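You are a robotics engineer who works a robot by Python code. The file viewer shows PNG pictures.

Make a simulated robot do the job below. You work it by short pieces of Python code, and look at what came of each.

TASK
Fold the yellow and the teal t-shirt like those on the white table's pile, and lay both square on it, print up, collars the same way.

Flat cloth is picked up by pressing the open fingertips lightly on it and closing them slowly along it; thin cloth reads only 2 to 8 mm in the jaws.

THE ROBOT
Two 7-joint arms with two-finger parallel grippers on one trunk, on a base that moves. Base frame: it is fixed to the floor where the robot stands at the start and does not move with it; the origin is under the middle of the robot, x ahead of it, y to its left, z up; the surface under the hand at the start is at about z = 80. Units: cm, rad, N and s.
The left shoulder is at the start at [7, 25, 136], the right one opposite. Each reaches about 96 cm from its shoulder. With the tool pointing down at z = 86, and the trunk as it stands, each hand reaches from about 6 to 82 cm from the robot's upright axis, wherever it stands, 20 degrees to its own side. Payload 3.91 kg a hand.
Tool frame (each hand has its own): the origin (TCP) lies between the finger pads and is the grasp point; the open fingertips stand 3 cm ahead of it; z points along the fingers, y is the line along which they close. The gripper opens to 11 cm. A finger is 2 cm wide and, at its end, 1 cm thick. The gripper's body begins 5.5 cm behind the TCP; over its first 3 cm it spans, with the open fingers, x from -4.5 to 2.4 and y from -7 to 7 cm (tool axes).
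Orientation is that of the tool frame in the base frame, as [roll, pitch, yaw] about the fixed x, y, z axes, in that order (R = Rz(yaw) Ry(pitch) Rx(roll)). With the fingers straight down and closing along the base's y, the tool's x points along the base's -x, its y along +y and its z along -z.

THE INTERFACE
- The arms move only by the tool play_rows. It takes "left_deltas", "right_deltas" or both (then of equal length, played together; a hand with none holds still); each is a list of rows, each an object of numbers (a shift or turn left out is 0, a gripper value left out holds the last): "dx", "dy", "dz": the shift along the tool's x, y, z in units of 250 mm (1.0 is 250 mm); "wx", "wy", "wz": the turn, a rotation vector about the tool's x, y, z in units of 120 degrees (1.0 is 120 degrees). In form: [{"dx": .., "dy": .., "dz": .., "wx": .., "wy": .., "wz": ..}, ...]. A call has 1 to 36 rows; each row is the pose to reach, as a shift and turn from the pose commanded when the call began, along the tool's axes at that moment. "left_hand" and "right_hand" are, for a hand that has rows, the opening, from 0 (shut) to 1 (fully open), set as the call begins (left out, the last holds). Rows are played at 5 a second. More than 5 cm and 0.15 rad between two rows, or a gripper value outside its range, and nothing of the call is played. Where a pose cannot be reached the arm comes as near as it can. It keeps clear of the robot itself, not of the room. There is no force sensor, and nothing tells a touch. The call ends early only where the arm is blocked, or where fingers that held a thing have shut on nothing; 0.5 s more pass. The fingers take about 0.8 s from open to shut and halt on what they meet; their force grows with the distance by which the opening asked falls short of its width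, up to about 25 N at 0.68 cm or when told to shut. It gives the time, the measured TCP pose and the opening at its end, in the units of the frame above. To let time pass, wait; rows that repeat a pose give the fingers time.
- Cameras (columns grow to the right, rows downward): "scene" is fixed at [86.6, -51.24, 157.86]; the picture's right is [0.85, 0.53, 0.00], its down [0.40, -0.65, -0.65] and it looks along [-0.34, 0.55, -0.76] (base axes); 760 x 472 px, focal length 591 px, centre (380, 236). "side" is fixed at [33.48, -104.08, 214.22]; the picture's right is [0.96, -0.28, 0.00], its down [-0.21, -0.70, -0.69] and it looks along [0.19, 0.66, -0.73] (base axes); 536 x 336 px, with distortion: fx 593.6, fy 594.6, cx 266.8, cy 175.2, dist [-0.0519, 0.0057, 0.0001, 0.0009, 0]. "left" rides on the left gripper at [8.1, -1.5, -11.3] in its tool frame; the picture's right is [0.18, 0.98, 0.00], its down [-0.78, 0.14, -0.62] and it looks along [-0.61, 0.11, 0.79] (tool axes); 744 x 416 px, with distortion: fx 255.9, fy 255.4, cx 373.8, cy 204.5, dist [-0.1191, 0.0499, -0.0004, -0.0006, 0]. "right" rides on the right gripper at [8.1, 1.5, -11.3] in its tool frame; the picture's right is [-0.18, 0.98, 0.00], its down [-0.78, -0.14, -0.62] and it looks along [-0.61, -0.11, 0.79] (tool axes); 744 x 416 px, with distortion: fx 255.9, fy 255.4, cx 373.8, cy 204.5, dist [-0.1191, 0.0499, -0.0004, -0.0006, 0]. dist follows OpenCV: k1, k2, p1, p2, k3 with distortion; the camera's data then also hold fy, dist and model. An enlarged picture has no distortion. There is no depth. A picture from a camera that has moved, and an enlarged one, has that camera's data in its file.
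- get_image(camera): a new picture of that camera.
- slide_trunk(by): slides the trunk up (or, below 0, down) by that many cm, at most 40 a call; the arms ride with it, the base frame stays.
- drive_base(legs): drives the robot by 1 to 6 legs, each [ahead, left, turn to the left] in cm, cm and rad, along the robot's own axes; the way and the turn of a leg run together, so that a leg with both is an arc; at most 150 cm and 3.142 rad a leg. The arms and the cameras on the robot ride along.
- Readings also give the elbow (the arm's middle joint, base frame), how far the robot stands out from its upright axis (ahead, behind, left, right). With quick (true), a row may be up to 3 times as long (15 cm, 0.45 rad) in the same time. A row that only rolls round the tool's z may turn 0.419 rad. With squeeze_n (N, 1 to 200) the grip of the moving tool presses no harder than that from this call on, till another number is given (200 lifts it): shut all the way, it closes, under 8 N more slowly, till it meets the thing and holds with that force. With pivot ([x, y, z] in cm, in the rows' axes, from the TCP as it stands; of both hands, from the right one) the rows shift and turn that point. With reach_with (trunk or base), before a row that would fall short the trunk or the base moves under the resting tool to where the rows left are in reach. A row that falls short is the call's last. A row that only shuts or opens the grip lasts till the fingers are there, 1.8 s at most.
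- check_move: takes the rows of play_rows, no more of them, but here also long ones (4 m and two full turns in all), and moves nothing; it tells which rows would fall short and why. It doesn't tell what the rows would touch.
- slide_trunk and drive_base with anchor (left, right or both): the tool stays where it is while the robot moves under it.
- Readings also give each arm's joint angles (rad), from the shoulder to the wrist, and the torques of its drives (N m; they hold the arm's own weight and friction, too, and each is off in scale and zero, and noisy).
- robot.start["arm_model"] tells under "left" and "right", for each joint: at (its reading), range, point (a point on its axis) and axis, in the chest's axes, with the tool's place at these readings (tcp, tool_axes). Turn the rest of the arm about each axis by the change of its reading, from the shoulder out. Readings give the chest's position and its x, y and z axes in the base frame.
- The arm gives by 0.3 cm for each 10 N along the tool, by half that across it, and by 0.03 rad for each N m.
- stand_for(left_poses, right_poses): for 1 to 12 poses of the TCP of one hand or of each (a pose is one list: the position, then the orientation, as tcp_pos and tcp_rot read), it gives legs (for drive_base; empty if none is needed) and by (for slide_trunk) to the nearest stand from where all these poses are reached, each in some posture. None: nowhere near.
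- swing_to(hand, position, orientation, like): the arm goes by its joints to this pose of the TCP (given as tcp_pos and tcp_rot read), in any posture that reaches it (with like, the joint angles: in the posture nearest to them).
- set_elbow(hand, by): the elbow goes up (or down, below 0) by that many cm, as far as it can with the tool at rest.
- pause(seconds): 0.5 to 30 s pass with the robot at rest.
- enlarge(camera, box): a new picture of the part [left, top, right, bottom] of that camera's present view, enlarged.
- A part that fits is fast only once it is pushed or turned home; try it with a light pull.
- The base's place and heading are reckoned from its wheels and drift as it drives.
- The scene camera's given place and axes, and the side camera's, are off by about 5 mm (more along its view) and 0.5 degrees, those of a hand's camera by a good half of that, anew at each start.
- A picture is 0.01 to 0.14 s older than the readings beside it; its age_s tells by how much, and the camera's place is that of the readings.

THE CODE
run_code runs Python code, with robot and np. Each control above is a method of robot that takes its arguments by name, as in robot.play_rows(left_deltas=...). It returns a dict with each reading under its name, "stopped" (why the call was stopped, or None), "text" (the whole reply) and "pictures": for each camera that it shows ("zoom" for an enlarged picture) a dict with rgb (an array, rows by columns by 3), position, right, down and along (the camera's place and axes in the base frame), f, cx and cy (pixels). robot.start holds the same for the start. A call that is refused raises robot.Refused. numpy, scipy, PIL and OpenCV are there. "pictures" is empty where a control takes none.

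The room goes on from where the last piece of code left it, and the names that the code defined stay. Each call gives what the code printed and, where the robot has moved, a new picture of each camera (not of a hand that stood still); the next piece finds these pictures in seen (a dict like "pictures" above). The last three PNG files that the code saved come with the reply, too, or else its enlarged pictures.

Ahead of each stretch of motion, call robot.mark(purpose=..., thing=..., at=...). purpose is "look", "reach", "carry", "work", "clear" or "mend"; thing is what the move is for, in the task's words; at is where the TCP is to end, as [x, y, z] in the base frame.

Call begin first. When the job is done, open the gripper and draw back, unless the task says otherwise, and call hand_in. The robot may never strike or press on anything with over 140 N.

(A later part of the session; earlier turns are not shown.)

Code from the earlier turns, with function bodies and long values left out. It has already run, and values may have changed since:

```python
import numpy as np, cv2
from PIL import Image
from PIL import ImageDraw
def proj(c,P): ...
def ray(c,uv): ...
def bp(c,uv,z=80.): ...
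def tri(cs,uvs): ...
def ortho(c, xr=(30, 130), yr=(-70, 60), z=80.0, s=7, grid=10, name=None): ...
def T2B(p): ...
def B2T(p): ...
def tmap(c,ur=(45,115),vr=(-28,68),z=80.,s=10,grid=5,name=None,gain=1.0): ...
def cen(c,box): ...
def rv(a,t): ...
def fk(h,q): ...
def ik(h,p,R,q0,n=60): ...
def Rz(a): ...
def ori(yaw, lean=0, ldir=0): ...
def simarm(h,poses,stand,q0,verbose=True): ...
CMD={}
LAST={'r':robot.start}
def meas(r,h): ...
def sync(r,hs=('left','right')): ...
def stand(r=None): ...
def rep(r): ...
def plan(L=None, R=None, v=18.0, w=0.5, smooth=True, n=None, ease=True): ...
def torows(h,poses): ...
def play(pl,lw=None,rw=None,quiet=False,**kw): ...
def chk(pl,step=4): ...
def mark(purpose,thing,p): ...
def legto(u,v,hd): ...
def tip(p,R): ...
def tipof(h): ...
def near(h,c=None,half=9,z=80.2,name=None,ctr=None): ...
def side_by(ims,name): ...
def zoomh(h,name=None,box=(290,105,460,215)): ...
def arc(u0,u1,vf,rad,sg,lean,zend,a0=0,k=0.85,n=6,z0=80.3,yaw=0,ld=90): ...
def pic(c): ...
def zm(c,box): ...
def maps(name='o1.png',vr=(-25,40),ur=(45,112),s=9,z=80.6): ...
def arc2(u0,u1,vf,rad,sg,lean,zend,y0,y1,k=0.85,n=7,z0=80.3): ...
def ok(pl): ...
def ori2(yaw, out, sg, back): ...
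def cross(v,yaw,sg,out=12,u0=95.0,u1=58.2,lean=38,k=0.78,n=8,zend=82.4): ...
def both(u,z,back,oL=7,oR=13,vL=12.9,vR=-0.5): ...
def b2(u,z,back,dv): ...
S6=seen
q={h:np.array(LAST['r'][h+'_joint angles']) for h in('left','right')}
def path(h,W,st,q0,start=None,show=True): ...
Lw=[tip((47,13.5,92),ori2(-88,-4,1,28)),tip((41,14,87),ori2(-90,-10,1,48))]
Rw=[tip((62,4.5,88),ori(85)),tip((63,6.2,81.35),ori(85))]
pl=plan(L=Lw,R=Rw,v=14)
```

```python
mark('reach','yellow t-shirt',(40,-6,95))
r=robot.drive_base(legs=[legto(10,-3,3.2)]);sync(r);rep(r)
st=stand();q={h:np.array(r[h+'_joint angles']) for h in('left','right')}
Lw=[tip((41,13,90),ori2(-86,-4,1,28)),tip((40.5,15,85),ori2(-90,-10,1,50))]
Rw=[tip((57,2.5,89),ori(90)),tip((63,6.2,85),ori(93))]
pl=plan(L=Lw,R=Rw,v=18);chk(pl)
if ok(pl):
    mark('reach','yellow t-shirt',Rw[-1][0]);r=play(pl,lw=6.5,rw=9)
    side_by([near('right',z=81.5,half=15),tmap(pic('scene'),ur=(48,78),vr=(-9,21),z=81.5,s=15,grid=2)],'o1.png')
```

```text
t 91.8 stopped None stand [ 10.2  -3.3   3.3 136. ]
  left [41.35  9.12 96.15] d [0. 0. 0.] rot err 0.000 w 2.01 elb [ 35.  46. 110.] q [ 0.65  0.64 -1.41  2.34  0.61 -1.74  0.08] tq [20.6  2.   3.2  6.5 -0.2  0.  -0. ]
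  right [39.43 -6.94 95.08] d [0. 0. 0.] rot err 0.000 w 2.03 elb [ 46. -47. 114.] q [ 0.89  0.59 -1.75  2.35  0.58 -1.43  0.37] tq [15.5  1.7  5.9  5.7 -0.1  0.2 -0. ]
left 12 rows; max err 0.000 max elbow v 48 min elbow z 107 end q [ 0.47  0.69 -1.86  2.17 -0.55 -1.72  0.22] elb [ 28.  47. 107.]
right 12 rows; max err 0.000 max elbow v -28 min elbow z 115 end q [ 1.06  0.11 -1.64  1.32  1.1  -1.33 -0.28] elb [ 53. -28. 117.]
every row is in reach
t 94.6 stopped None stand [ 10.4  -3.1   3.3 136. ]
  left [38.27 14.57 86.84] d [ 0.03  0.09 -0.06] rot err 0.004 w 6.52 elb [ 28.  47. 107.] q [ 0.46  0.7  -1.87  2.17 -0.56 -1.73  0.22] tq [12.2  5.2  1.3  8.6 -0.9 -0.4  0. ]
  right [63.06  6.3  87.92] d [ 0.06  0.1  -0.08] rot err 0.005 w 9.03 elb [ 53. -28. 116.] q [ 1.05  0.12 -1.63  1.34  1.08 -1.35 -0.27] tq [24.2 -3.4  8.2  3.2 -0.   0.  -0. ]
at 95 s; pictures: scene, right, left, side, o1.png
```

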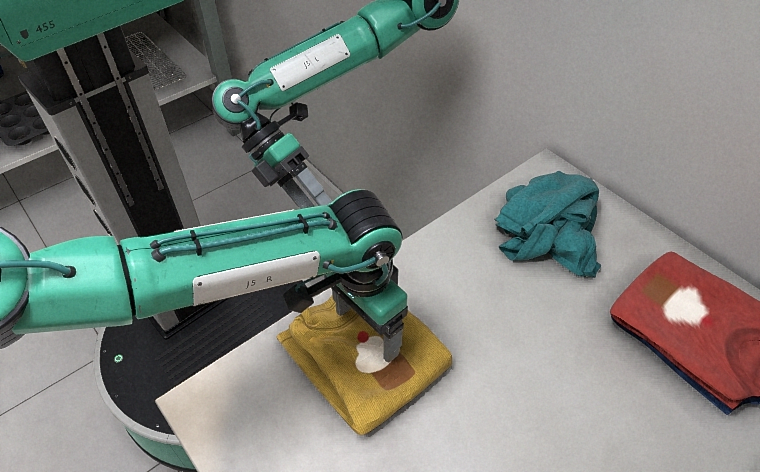

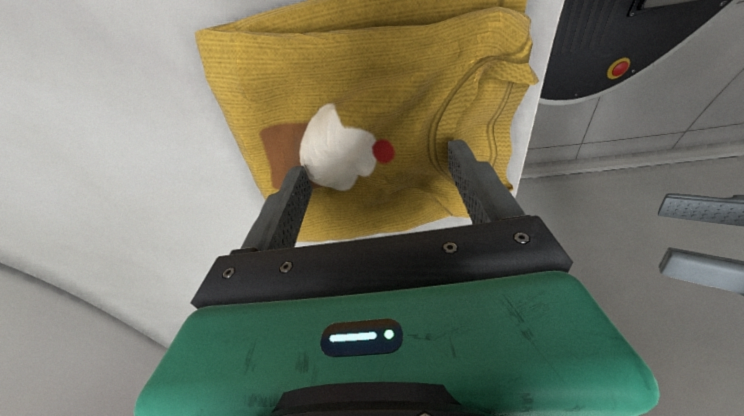

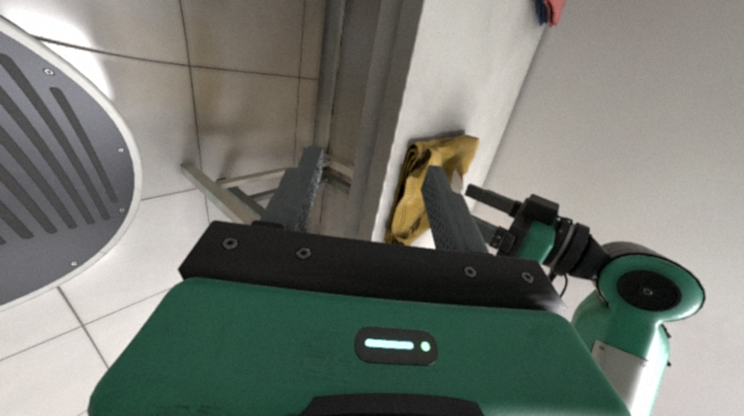

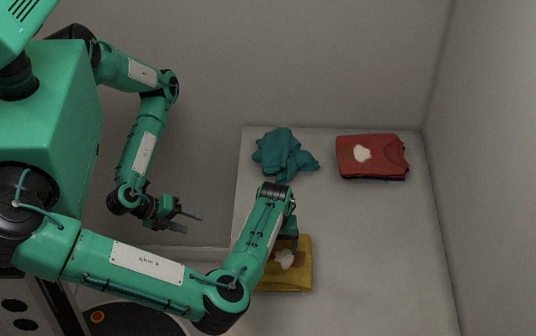

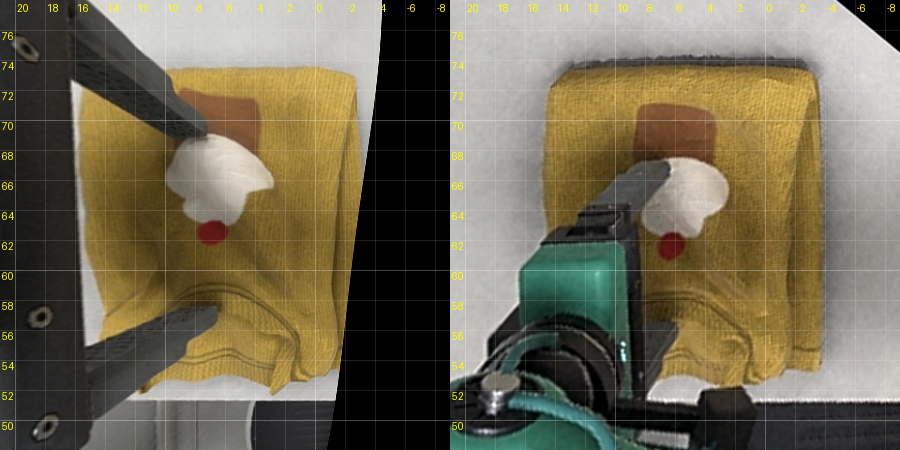

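```python
def spin(u,v,z,yaw):return tip((u,v,z),ori(yaw,1.5,yaw+90))
mark('work','yellow t-shirt',(64,6.2,83.8))
r=play(plan(R=[spin(63.1,6.2,80.8,93)],n=5))
a=Image.fromarray(zm('scene',(255,265,475,450))['rgb'])
if meas(r,'right')[0][2]-CMD['right'][0][2]<0.45:
    r=play(plan(R=[spin(64.3,6.2,80.8,48)],w=0.55))
side_by([a,Image.fromarray(zm('scene',(255,265,475,450))['rgb'])],'o1.png')
```

```text
t 95.9 stopped None stand [ 10.3  -3.1   3.3 136.1]
  left [38.25 14.56 86.87] d [ 0.01  0.08 -0.03] rot err 0.004 w 6.52 elb [ 28.  47. 107.] q [ 0.46  0.7  -1.87  2.17 -0.56 -1.73  0.22] tq [10.2  4.7  1.4  7.3 -0.9 -0.3  0. ]
  right [63.14  6.31 84.13] d [0.12 0.11 0.33] rot err 0.009 w 9.03 elb [ 52. -27. 115.] q [ 1.01  0.09 -1.66  1.26  1.04 -1.28 -0.29] tq [19.9 -2.8  5.4  2.  -0.   0.  -0. ]
t 98.6 stopped None stand [ 10.2  -3.1   3.3 136. ]
  left [38.28 14.55 86.88] d [ 0.04  0.07 -0.02] rot err 0.003 w 6.52 elb [ 28.  47. 107.] q [ 0.46  0.7  -1.87  2.17 -0.56 -1.73  0.22] tq [11.4  4.8  1.5  8.3 -0.9 -0.3 -0.1]
  right [64.3   6.43 84.08] d [0.06 0.17 0.28] rot err 0.014 w 9.03 elb [ 51. -27. 113.] q [ 0.94  0.08 -1.54  1.21  0.97 -1.35  0.4 ] tq [20.4 -2.4  5.1  2.2 -0.4  0.1  0.1]
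at 99 s; pictures: scene, right, side, o1.png
```

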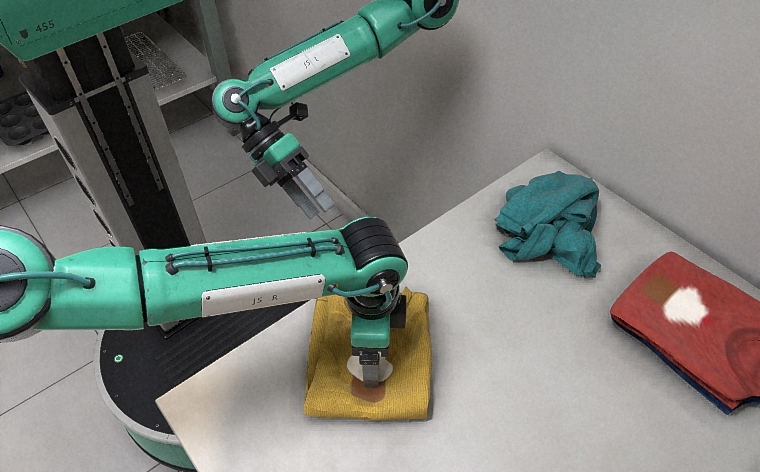

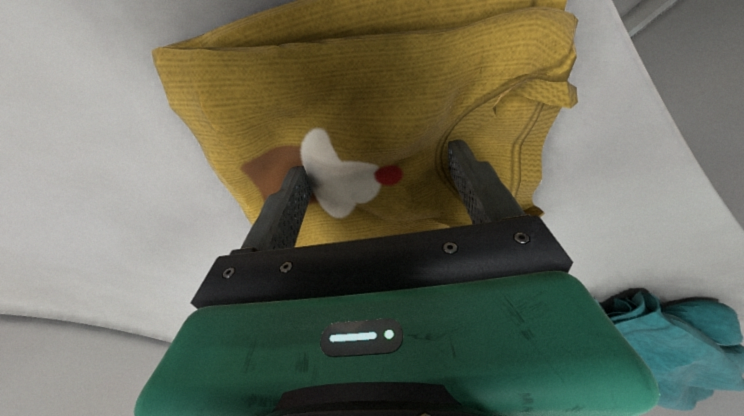

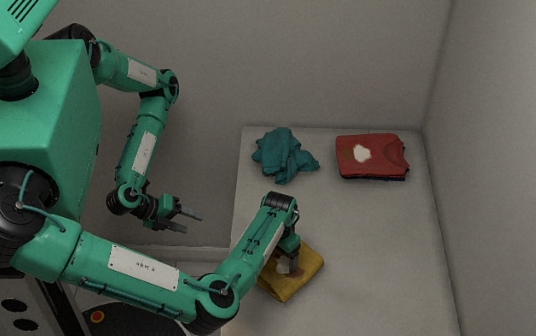

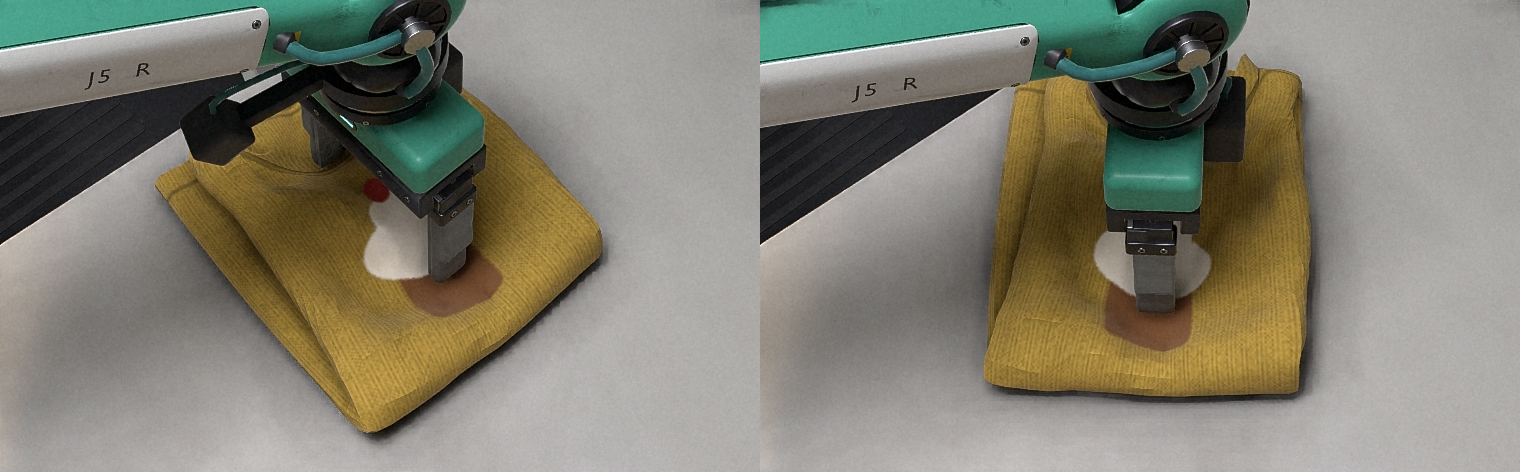

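```python
W=[spin(64.5,6.2,80.9,0),spin(63.5,6.2,80.9,-50),spin(60.8,6.2,80.9,-82),spin(57.6,6.2,80.9,-88)]
pl=plan(R=W,w=0.6,v=8);chk(pl)
if ok(pl):
    mark('work','yellow t-shirt',W[-1][0]);r=play(pl)
    maps(ur=(40,80),vr=(-15,30),s=14,z=81.3)
    Image.fromarray(zm('scene',(225,245,445,430))['rgb']).save('o2.png')
    zoomh('left','o3.png',box=(330,90,560,260))
```

```text
right 23 rows; max err 0.000 max elbow v -26 min elbow z 104 end q [ 0.6   0.06 -1.15  1.38  0.59 -1.61  2.67] elb [ 42. -27. 104.]
every row is in reach
t 106.7 stopped None stand [ 10.3  -3.1   3.3 136.1]
  left [38.29 14.58 86.86] d [ 0.05  0.1  -0.04] rot err 0.002 w 6.52 elb [ 28.  47. 107.] q [ 0.46  0.7  -1.87  2.17 -0.56 -1.73  0.22] tq [11.9  4.9  1.   8.2 -0.8 -0.5  0. ]
  right [57.85  6.36 84.17] d [0.18 0.16 0.27] rot err 0.007 w 9.01 elb [ 42. -27. 104.] q [ 0.6   0.06 -1.14  1.4   0.58 -1.62  2.68] tq [15.1 -4.1  3.5  5.2  0.5 -0.4  0.1]
at 107 s; pictures: scene, right, side, o1.png, o2.png, o3.png
```

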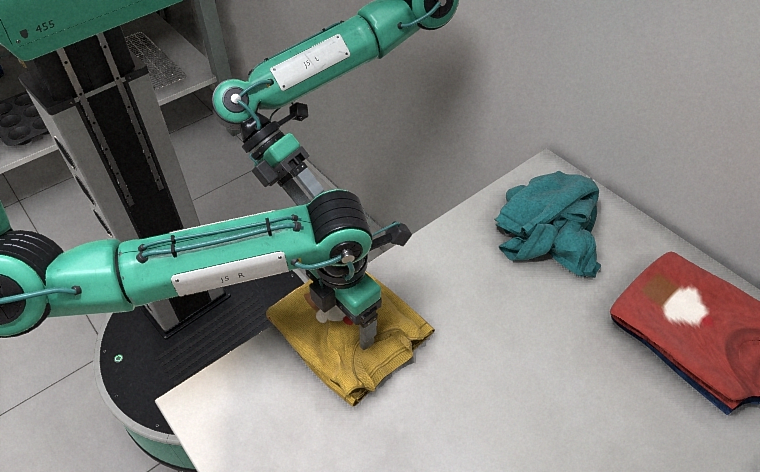

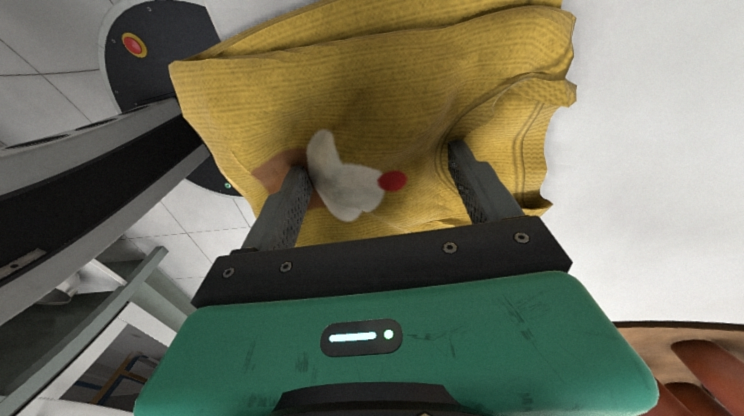

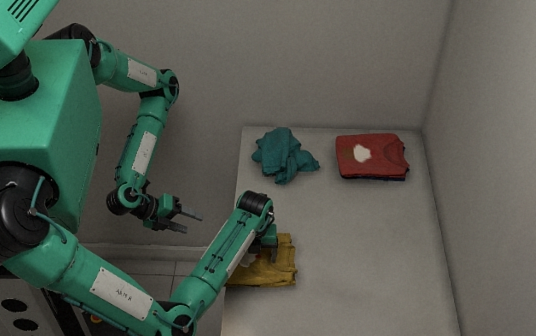

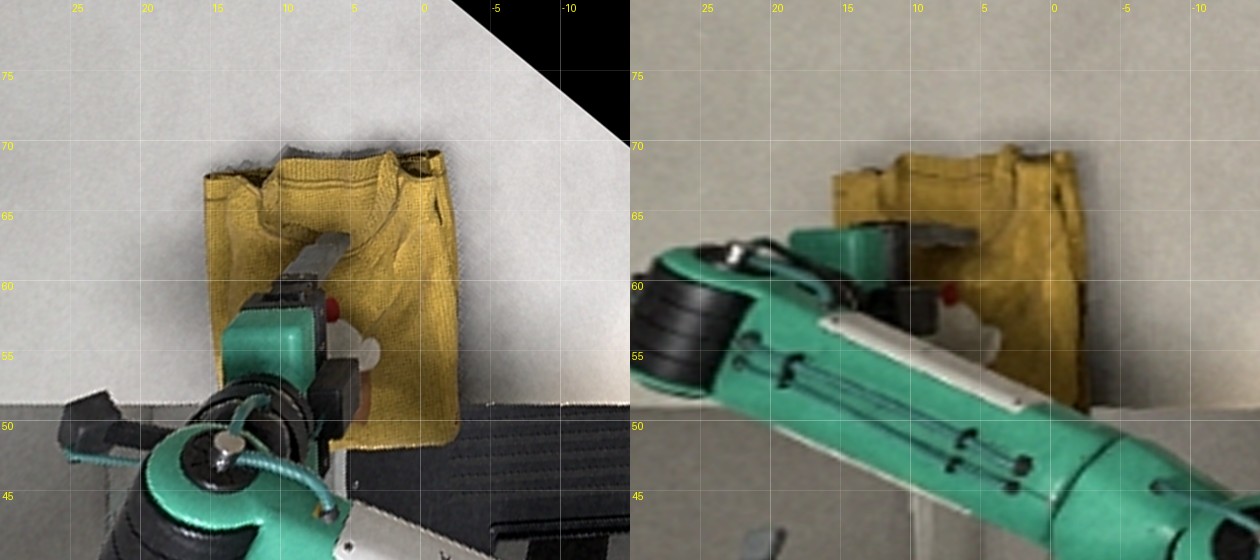

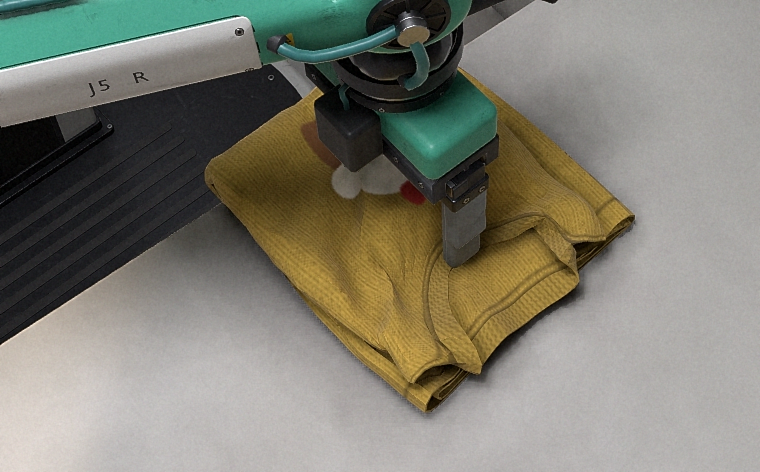

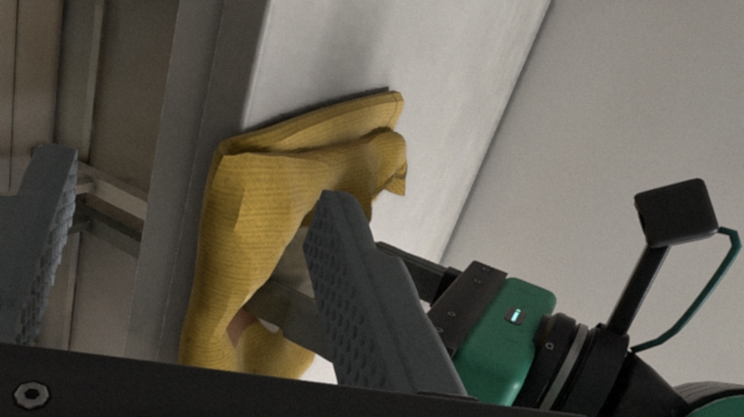

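```python
r=play(plan(R=[spin(57.1,6.2,80.9,-92)],n=2),quiet=True)
Rw=[tip((57.1,6.2,85.5),ori(-90)),tip((54,2,90),ori(-30)),tip((49,-1,90),ori2(40,8,-1,12)),tip((44,-0.2,86),ori2(85,20,-1,42)),tip((43,0.4,82),ori2(90,25,-1,58))]
Lw=[tip((43,13.8,82),ori2(-90,-14,1,58))]
pl=plan(L=Lw,R=Rw,w=0.7,v=16);chk(pl)
if ok(pl):
    mark('reach','yellow t-shirt',Rw[-1][0])
    a={h:x[:3] for h,x in pl.items()}
    r=play(pl)
    maps(ur=(40,80),vr=(-15,30),s=14,z=81.0)
```

```text
left 30 rows; max err 0.000 max elbow v 47 min elbow z 105 end q [ 0.44  0.58 -1.86  1.97 -0.65 -1.76  0.28] elb [ 28.  44. 105.]
right 30 rows; max err 0.000 max elbow v -27 min elbow z 103 end q [ 0.87  0.23 -2.39  1.9  -0.55 -1.56  0.75] elb [ 48. -34. 110.]
right hand would fall short: row 26, 27, 28, 29, 30 (row 26: the arm would meet the robot's body; short by 0.4 cm and 1.972 rad; another posture of the arm reaches the last pose; with reach_with the robot looks for a place from which the rows are in reach)
at 108 s; pictures: scene, right, side
```

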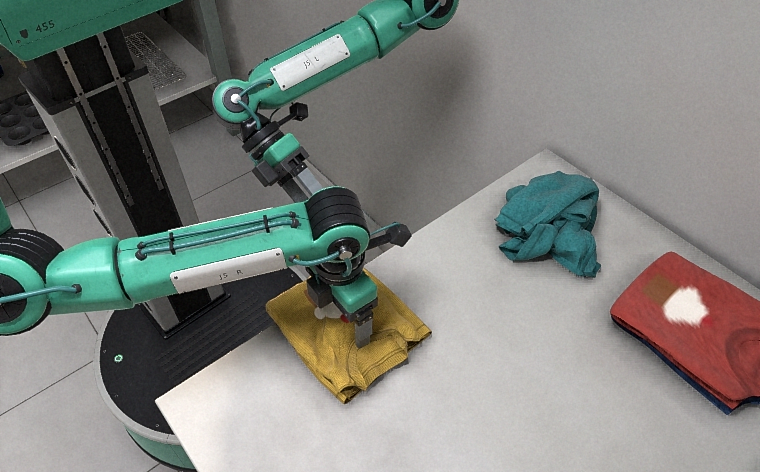

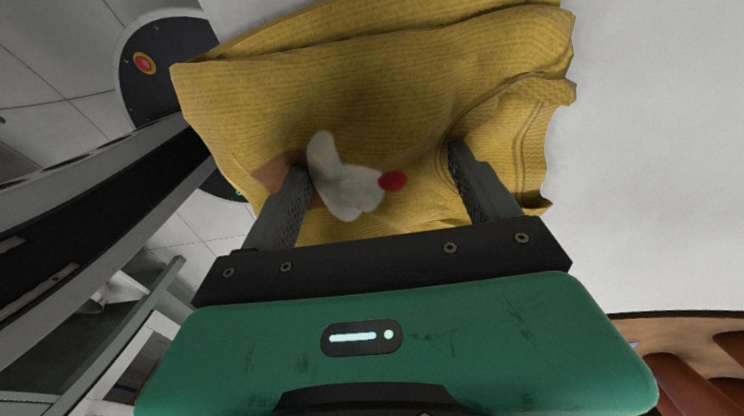

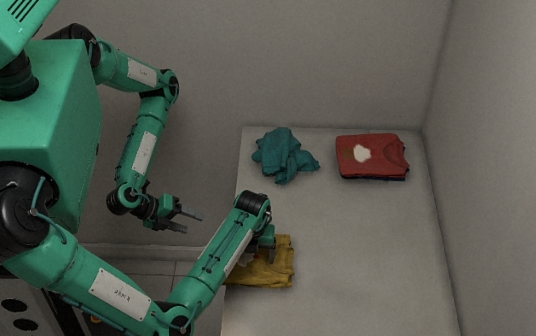

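```python
a={h:x[:19] for h,x in pl.items()};b={h:x[19:] for h,x in pl.items()}
if ok(a):
    mark('reach','yellow t-shirt',Rw[-1][0]);r=play(a,quiet=True)
    if ok(b):r=play(b,lw=6.5,rw=6.5)
    else:chk(b)
    maps(ur=(40,80),vr=(-15,30),s=14,z=81.0)
```

```text
t 115.2 stopped None stand [ 10.3  -3.2   3.3 136. ]
  left [40.58 13.1  83.56] d [0.05 0.03 0.02] rot err 0.002 w 6.52 elb [ 28.  44. 105.] q [ 0.43  0.59 -1.85  1.98 -0.66 -1.76  0.28] tq [11.7  3.4  1.9  7.4 -0.9 -0.4  0. ]
  right [40.7  -0.78 83.43] d [ 0.01  0.09 -0.01] rot err 0.003 w 6.48 elb [ 44. -38. 107.] q [ 0.74  0.34 -2.22  1.91 -0.65 -1.47  0.6 ] tq [12.8 -0.2  4.3  7.1 -0.7 -0.4 -0. ]
at 115 s; pictures: scene, right, left, side, o1.png
```

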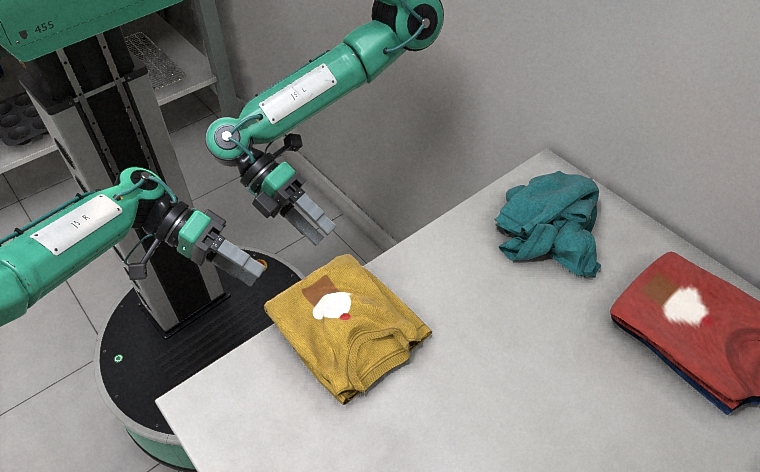

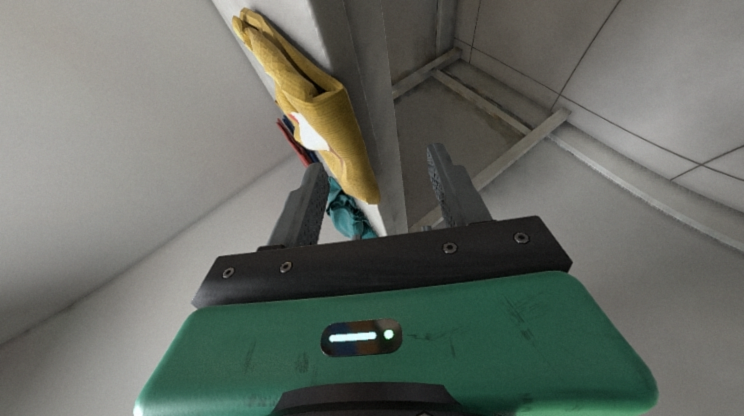

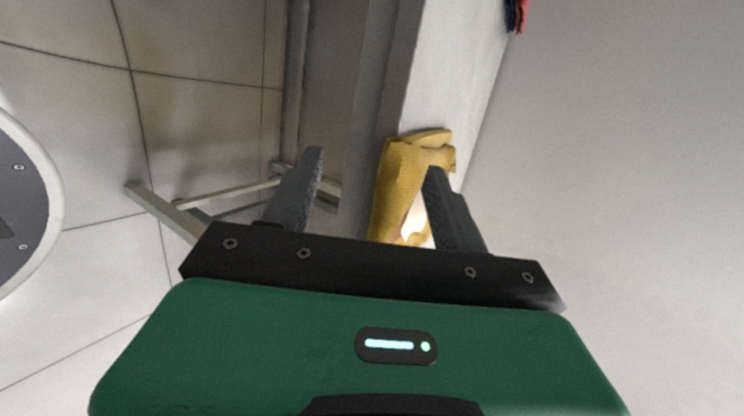

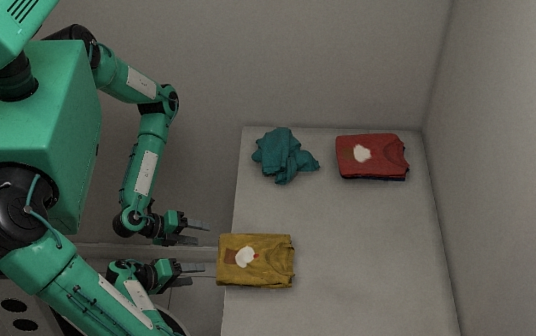

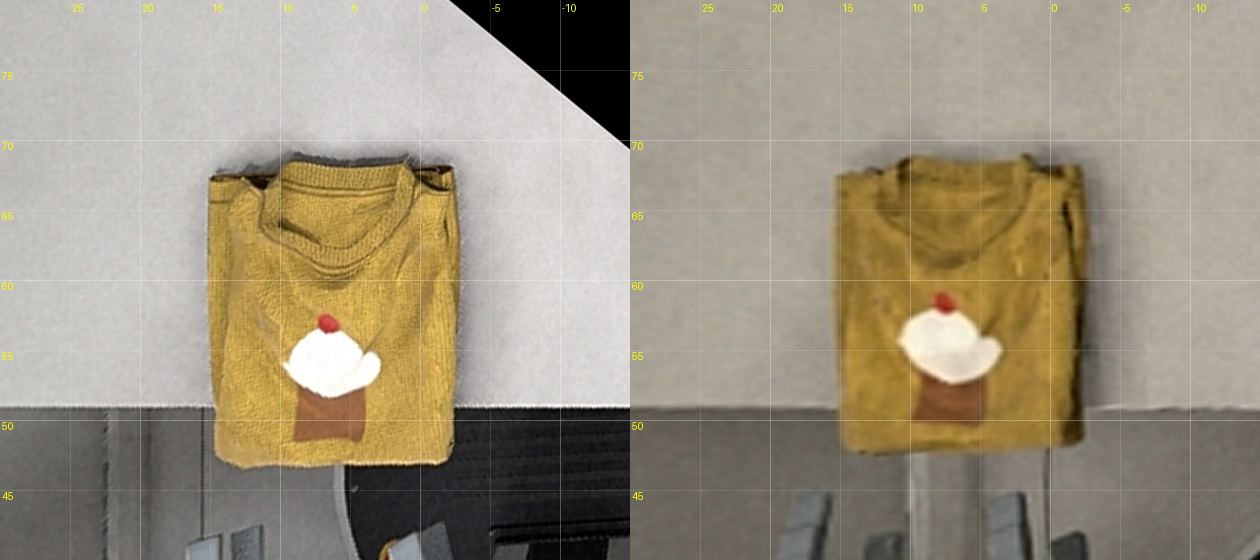

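```python
S7=seen
zl=zm('left',(330,100,490,250));zr=zm('right',(280,50,440,220))
def overlay(c,lines,name=None):
    I=Image.fromarray(c['rgb']);d=ImageDraw.Draw(I)
    for pts,col in lines:
        uv=proj(c,T2B(np.array(pts,float)))
        d.line([tuple(p) for p in uv if np.isfinite(p).all()],fill=col,width=1)
    if name:I.save(name)
    return I
vs=np.linspace(-6,22,15)
lines=[([(50.6,v,80) for v in vs],'red'),([(47.2,v,80) for v in np.linspace(-1.8,15.3,8)],'cyan'),([(47.2,v,82) for v in np.linspace(-1.8,15.3,8)],'blue')]
overlay(zl,lines,'o1.png');overlay(zr,lines,'o2.png')
```

```text
at 115 s; pictures: o1.png, o2.png
```

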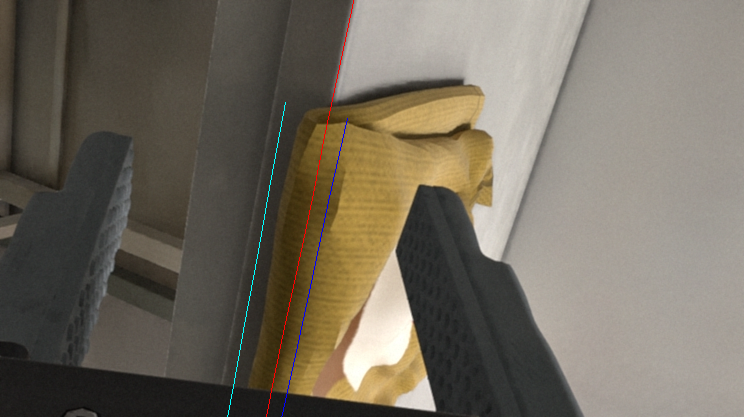

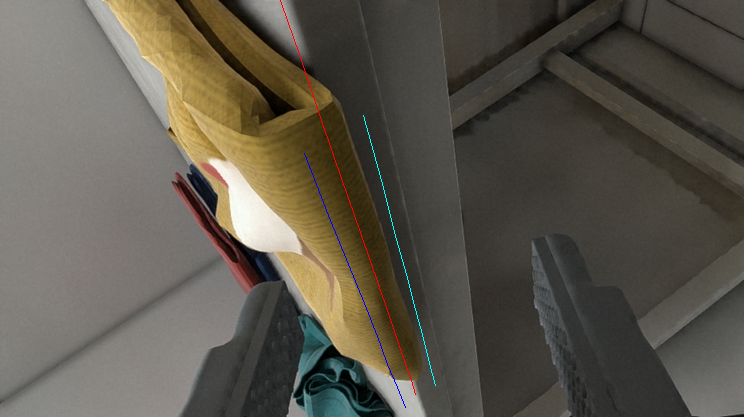

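```python
oL=ori2(-90,-14,1,60);oR=ori2(90,25,-1,60)
mark('reach','yellow t-shirt',tip((50.0,13.5,80.9),oL)[0])
pl=plan(L=[tip((46.5,13.2,81.2),oL),tip((50.0,13.5,81.0),oL)],R=[tip((46.5,-0.8,81.2),oR),tip((49.9,-0.1,81.0),oR)],v=9)
if ok(pl):
    r=play(pl)
    a=[zoomh('left',box=(270,90,500,230)),zoomh('right',box=(250,90,480,230))]
    side_by(a,'o1.png')
```

```text
t 116.9 stopped None stand [ 10.3  -3.2   3.3 136. ]
  left [47.58 12.81 82.43] d [ 0.11  0.04 -0.03] rot err 0.007 w 6.52 elb [ 31.  43. 105.] q [ 0.51  0.56 -1.8   1.87 -0.59 -1.66  0.29] tq [16.3  3.2  2.2  8.  -1.  -0.4 -0.1]
  right [47.62 -1.35 82.35] d [ 0.07  0.01 -0.01] rot err 0.003 w 6.48 elb [ 45. -40. 108.] q [ 0.77  0.39 -2.14  1.82 -0.66 -1.31  0.6 ] tq [14.3  0.1  4.7  6.4 -0.7 -0.4 -0. ]
at 117 s; pictures: scene, right, left, side, o1.png
```

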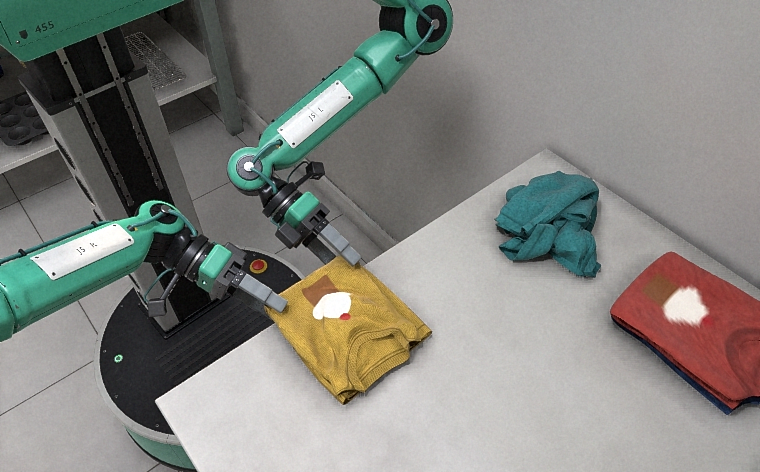

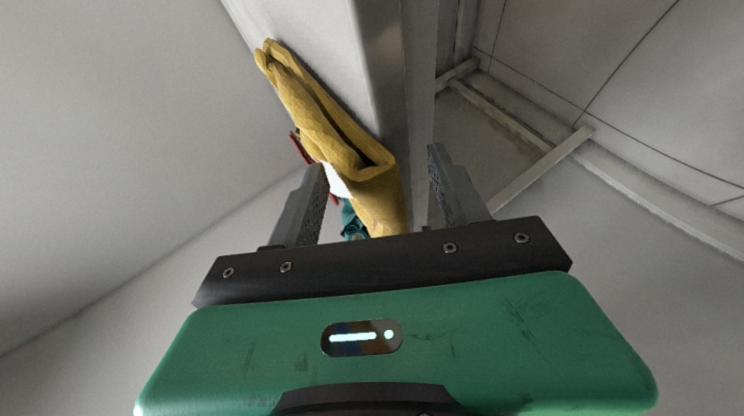

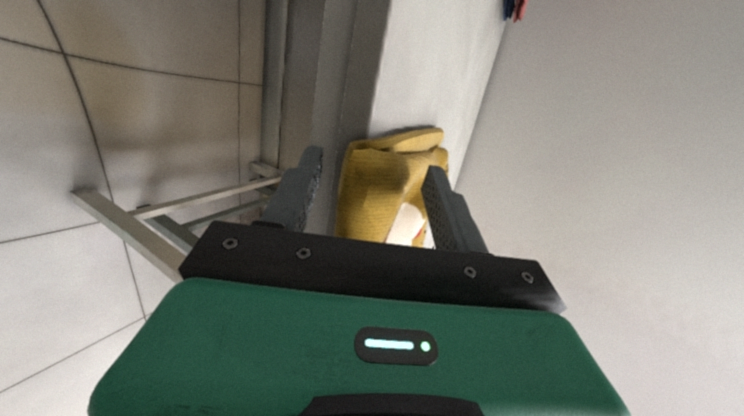

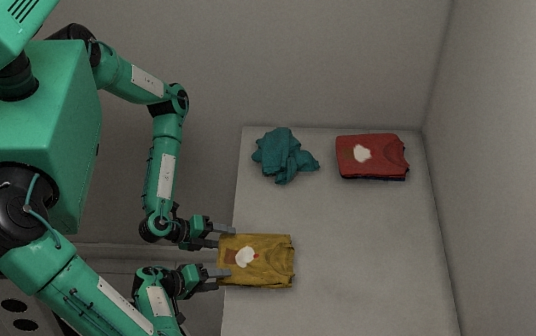

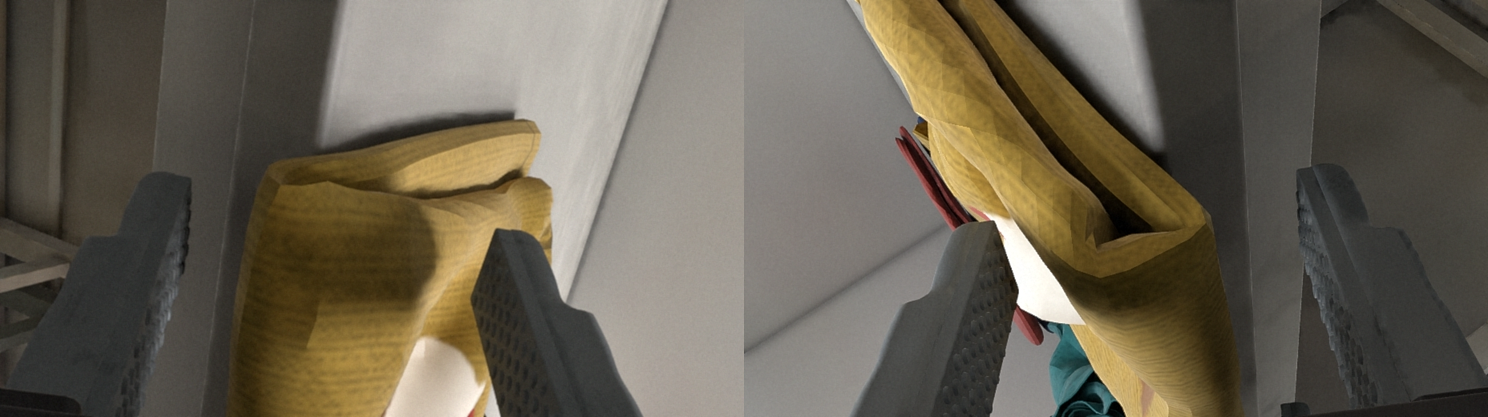

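```python
mark('work','yellow t-shirt',CMD['left'][0])
r=play({h:[CMD[h]]*3 for h in CMD},lw=0,rw=0,squeeze_n=25)
side_by([zoomh('left',box=(270,90,500,230)),zoomh('right',box=(250,90,480,230))],'o1.png')
def pair(u,v,z,back,yaw=0,sep=13.6,oL=-14,oR=25):
    Q=Rz(yaw);c=np.array([u,v,z]);d=Q@np.array([0,sep/2,0])
    return tip(c+d,Q@ori2(-90,oL,1,back)),tip(c-d,Q@ori2(90,oR,-1,back))
q={h:np.array(r[h+'_joint angles']) for h in('left','right')}
def rel(P,s0,s1):
    Q=Rz(s1[2]-s0[2]);a=np.array([s0[0],s0[1],s0[3]]);b=np.array([s1[0],s1[1],s1[3]])
    return (Q@(P[0]-a)+b,Q@P[1])
def simW(h,start,W,st,q0):
    sv=CMD[h];CMD[h]=start
    pl=plan(**{('L' if h=='left' else 'R'):W},v=25,w=0.7);CMD[h]=sv
    o=simarm(h,pl[h],st,q0,False)
    return o[-1][0],max(a[1] for a in o),max(a[2][3][1] for a in o),min(a[0][3] for a in o),o
s0=stand()
W1=[pair(54,6.7,90,42),pair(61,6.7,99,25),pair(70,7,106,20,-8)]
W2=[pair(100,46,105,28,2),pair(97,47.5,98,32,2),pair(84.5,47.5,84,50,2)]
for s1 in[(24,-2,18,136),(26,0,20,136),(28,3,20,136),(28,3,15,136),(27,1,25,136),(30,6,18,136),(28,3,20,130)]:
    out=[]
    for i,h in enumerate(('left','right')):
        q1,e1,v1,m1,_=simW(h,CMD[h],[w[i] for w in W1],s0,q[h])
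        st=rel(W1[-1][i],s0,s1)
        q2,e2,v2,m2,o=simW(h,st,[w[i] for w in W2],s1,q1)
        out.append('%s e %.3f/%.3f elbv %.0f/%.0f (first %.0f last %.0f) minq4 %.2f'%(h,e1,e2,v1,v2,o[0][2][3][1],o[-1][2][3][1],m2))
    print(s1,np.round(st[0]),*out)
```

```text
t 118.4 stopped None stand [ 10.3  -3.2   3.3 136. ]
  left [47.56 12.79 82.4 ] d [ 0.08  0.02 -0.06] rot err 0.002 w 0.84 elb [ 31.  43. 105.] q [ 0.51  0.56 -1.8   1.87 -0.59 -1.66  0.29] tq [14.8  2.1  1.8  6.3 -0.9 -0.6  0.1]
  right [47.63 -1.36 82.41] d [0.09 0.01 0.05] rot err 0.003 w 0.87 elb [ 45. -40. 108.] q [ 0.77  0.39 -2.13  1.82 -0.66 -1.31  0.6 ] tq [13.6  1.3  4.   5.7 -0.3 -0.3  0. ]
(24, -2, 18, 136) [ 79.  15. 109.] left e 0.000/0.000 elbv 45/53 (first 51 last 53) minq4 0.81 right e 0.000/0.000 elbv -40/2 (first -29 last 2) minq4 0.29
(26, 0, 20, 136) [ 81.  19. 109.] left e 0.000/0.000 elbv 45/55 (first 54 last 55) minq4 0.92 right e 0.000/0.000 elbv -40/1 (first -25 last 1) minq4 0.75
(28, 3, 20, 136) [ 83.  22. 109.] left e 0.000/0.000 elbv 45/58 (first 57 last 58) minq4 1.09 right e 0.000/0.000 elbv -40/0 (first -22 last 0) minq4 0.99
(28, 3, 15, 136) [ 84.  17. 109.] left e 0.000/0.000 elbv 45/60 (first 55 last 60) minq4 1.20 right e 0.000/0.000 elbv -40/0 (first -26 last 0) minq4 0.85
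(27, 1, 25, 136) [ 80.  24. 109.] left e 0.000/0.000 elbv 45/56 (first 56 last 55) minq4 0.86 right e 0.000/0.000 elbv -40/1 (first -19 last 1) minq4 0.99
(30, 6, 18, 136) [ 85.  23. 109.] left e 0.000/0.000 elbv 45/62 (first 59 last 62) minq4 1.26 right e 0.000/0.000 elbv -40/0 (first -21 last 0) minq4 1.13
(28, 3, 20, 130) [ 83.  22. 103.] left e 0.000/0.000 elbv 45/61 (first 57 last 61) minq4 1.13 right e 0.000/0.000 elbv -40/-0 (first -22 last -0) minq4 1.05
at 118 s; pictures: scene, right, left, side, o1.png
```

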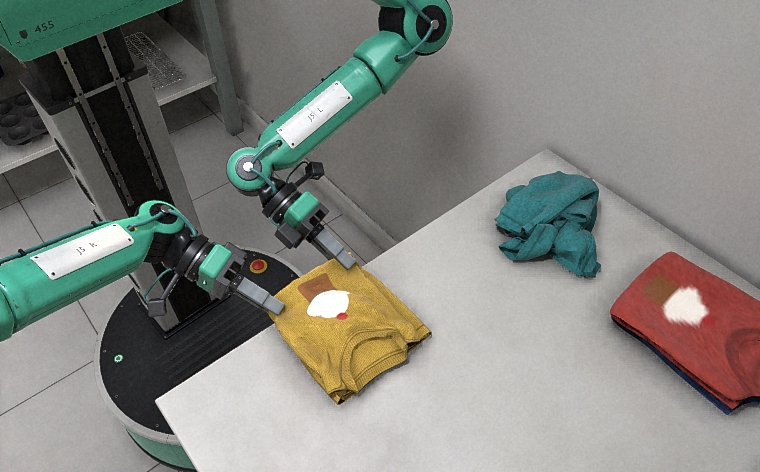

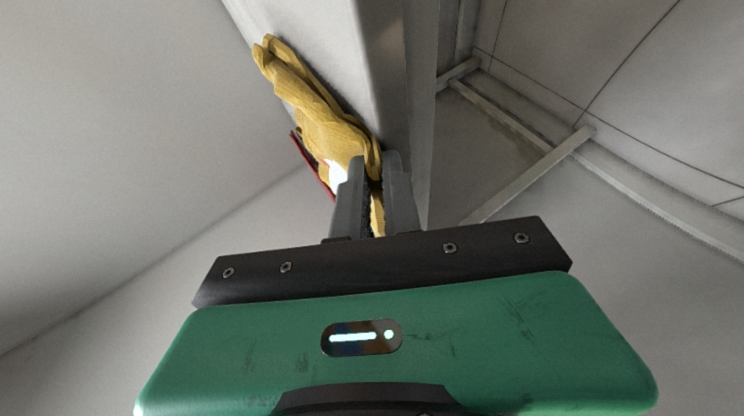

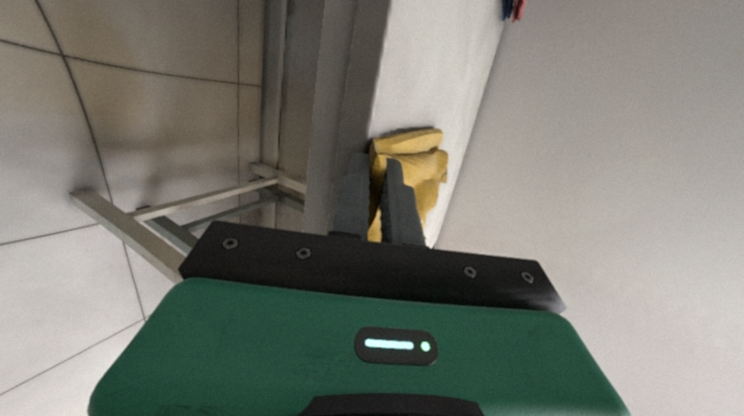

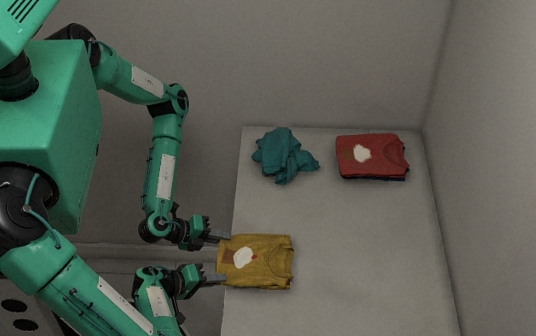

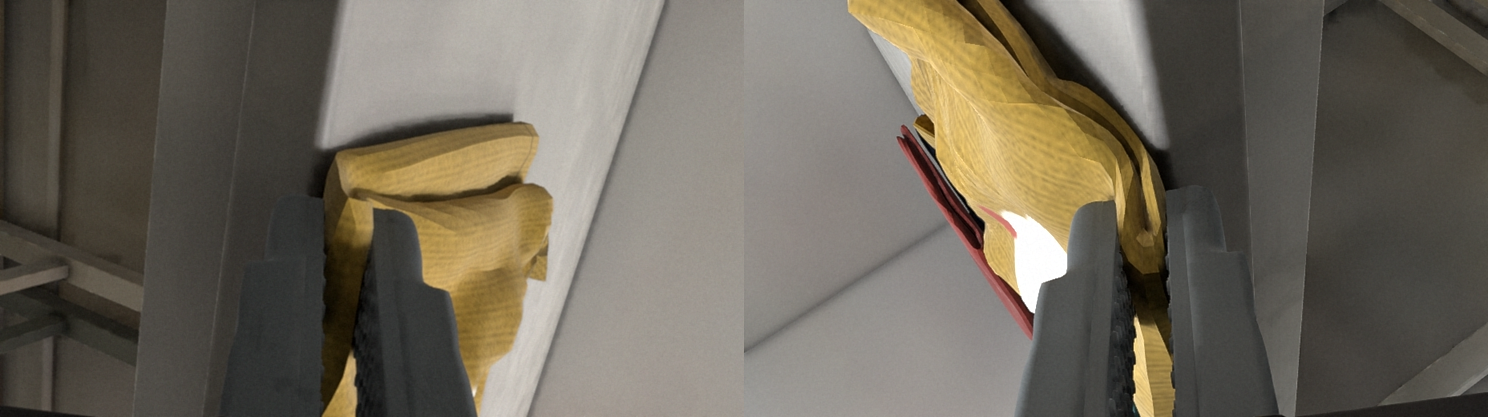

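```python
W1=[pair(53,6.7,88,45),pair(61,6.7,97.5,26),pair(69,7,105,15,-10)]
pl=plan(L=[w[0] for w in W1],R=[w[1] for w in W1],v=14);chk(pl)
if ok(pl):
    mark('carry','yellow t-shirt',W1[-1][0][0]);r=play(pl)
    Image.fromarray(zm('scene',(300,200,600,440))['rgb']).save('o1.png')
```

```text
left 15 rows; max err 0.000 max elbow v 45 min elbow z 106 end q [ 1.09  0.5  -1.23  1.79  0.82 -1.78 -0.66] elb [ 46.  42. 120.]
right 15 rows; max err 0.000 max elbow v -40 min elbow z 109 end q [ 1.52  0.5  -1.83  1.88  1.11 -0.9   0.16] elb [ 55. -43. 134.]
every row is in reach
t 122.4 stopped None stand [ 10.6  -3.2   3.3 136. ]
  left [ 69.46  13.16 107.77] d [ 0.14  0.05 -0.04] rot err 0.004 w 0.82 elb [ 46.  42. 120.] q [ 1.08  0.51 -1.22  1.82  0.81 -1.79 -0.65] tq [33.5  1.2  5.9  2.9 -0.5 -0.1  0. ]
  right [ 66.99  -0.74 107.61] d [ 0.09  0.08 -0.02] rot err 0.002 w 0.82 elb [ 55. -43. 134.] q [ 1.52  0.51 -1.82  1.9   1.09 -0.92  0.17] tq [23.9 -0.4 10.   0.8 -0.2  0.2  0.1]
at 123 s; pictures: scene, right, left, side, o1.png
```

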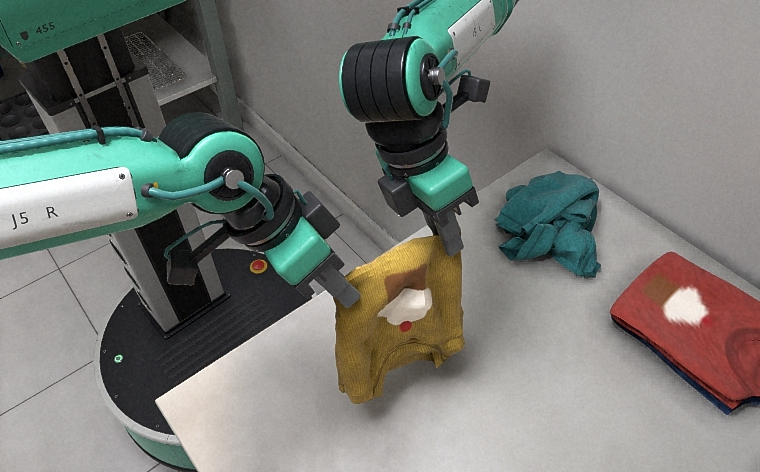

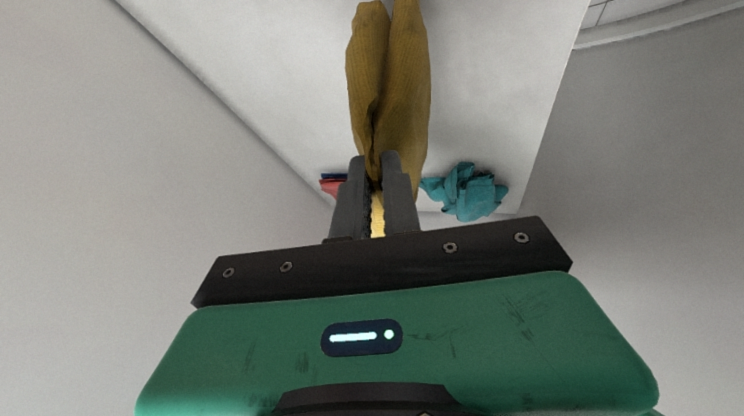

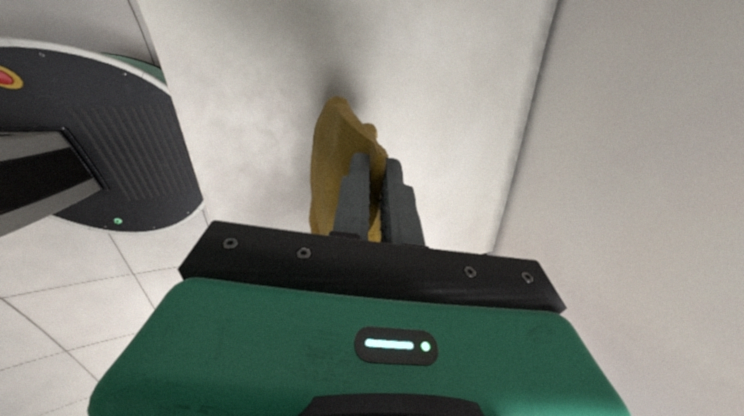

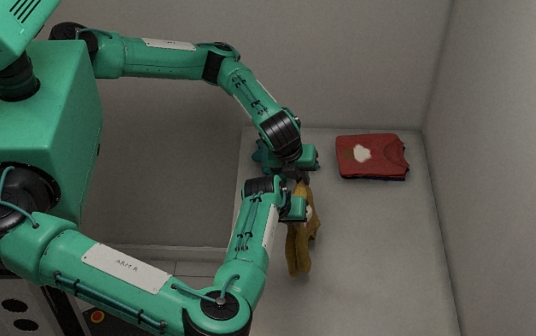

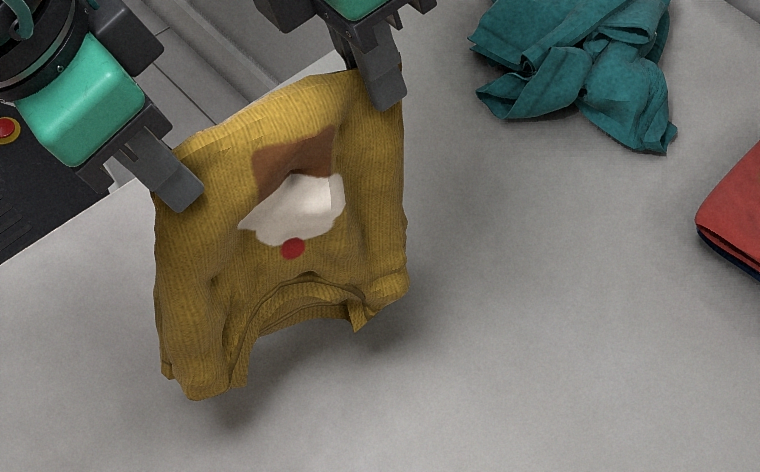

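```python
mark('carry','yellow t-shirt',(79,22,108))
r=robot.drive_base(legs=[legto(25.5,-2.5,21)]);sync(r);rep(r);print(r['stands out'])
side_by([tmap(pic('left'),ur=(60,115),vr=(10,68),s=10,z=80),tmap(pic('right'),ur=(60,115),vr=(10,68),s=10,z=80)],'o1.png')
```

```text
t 124.9 stopped None stand [ 26.1  -2.3  21.  136. ]
  left [ 77.42  30.87 107.83] d [0. 0. 0.] rot err 0.000 w 0.8 elb [ 47.  51. 120.] q [ 1.08  0.51 -1.22  1.82  0.81 -1.8  -0.65] tq [32.9  1.3  6.2  3.4 -0.7 -0.1  0. ]
  right [ 79.15  16.88 107.61] d [0. 0. 0.] rot err 0.000 w 0.82 elb [ 81. -27. 134.] q [ 1.52  0.51 -1.82  1.9   1.09 -0.92  0.17] tq [24.6  0.3  9.9  0.6 -0.2  0.3  0. ]
[64.0, 29.0, 50.0, 50.0]
at 125 s; pictures: scene, right, left, side, o1.png
```

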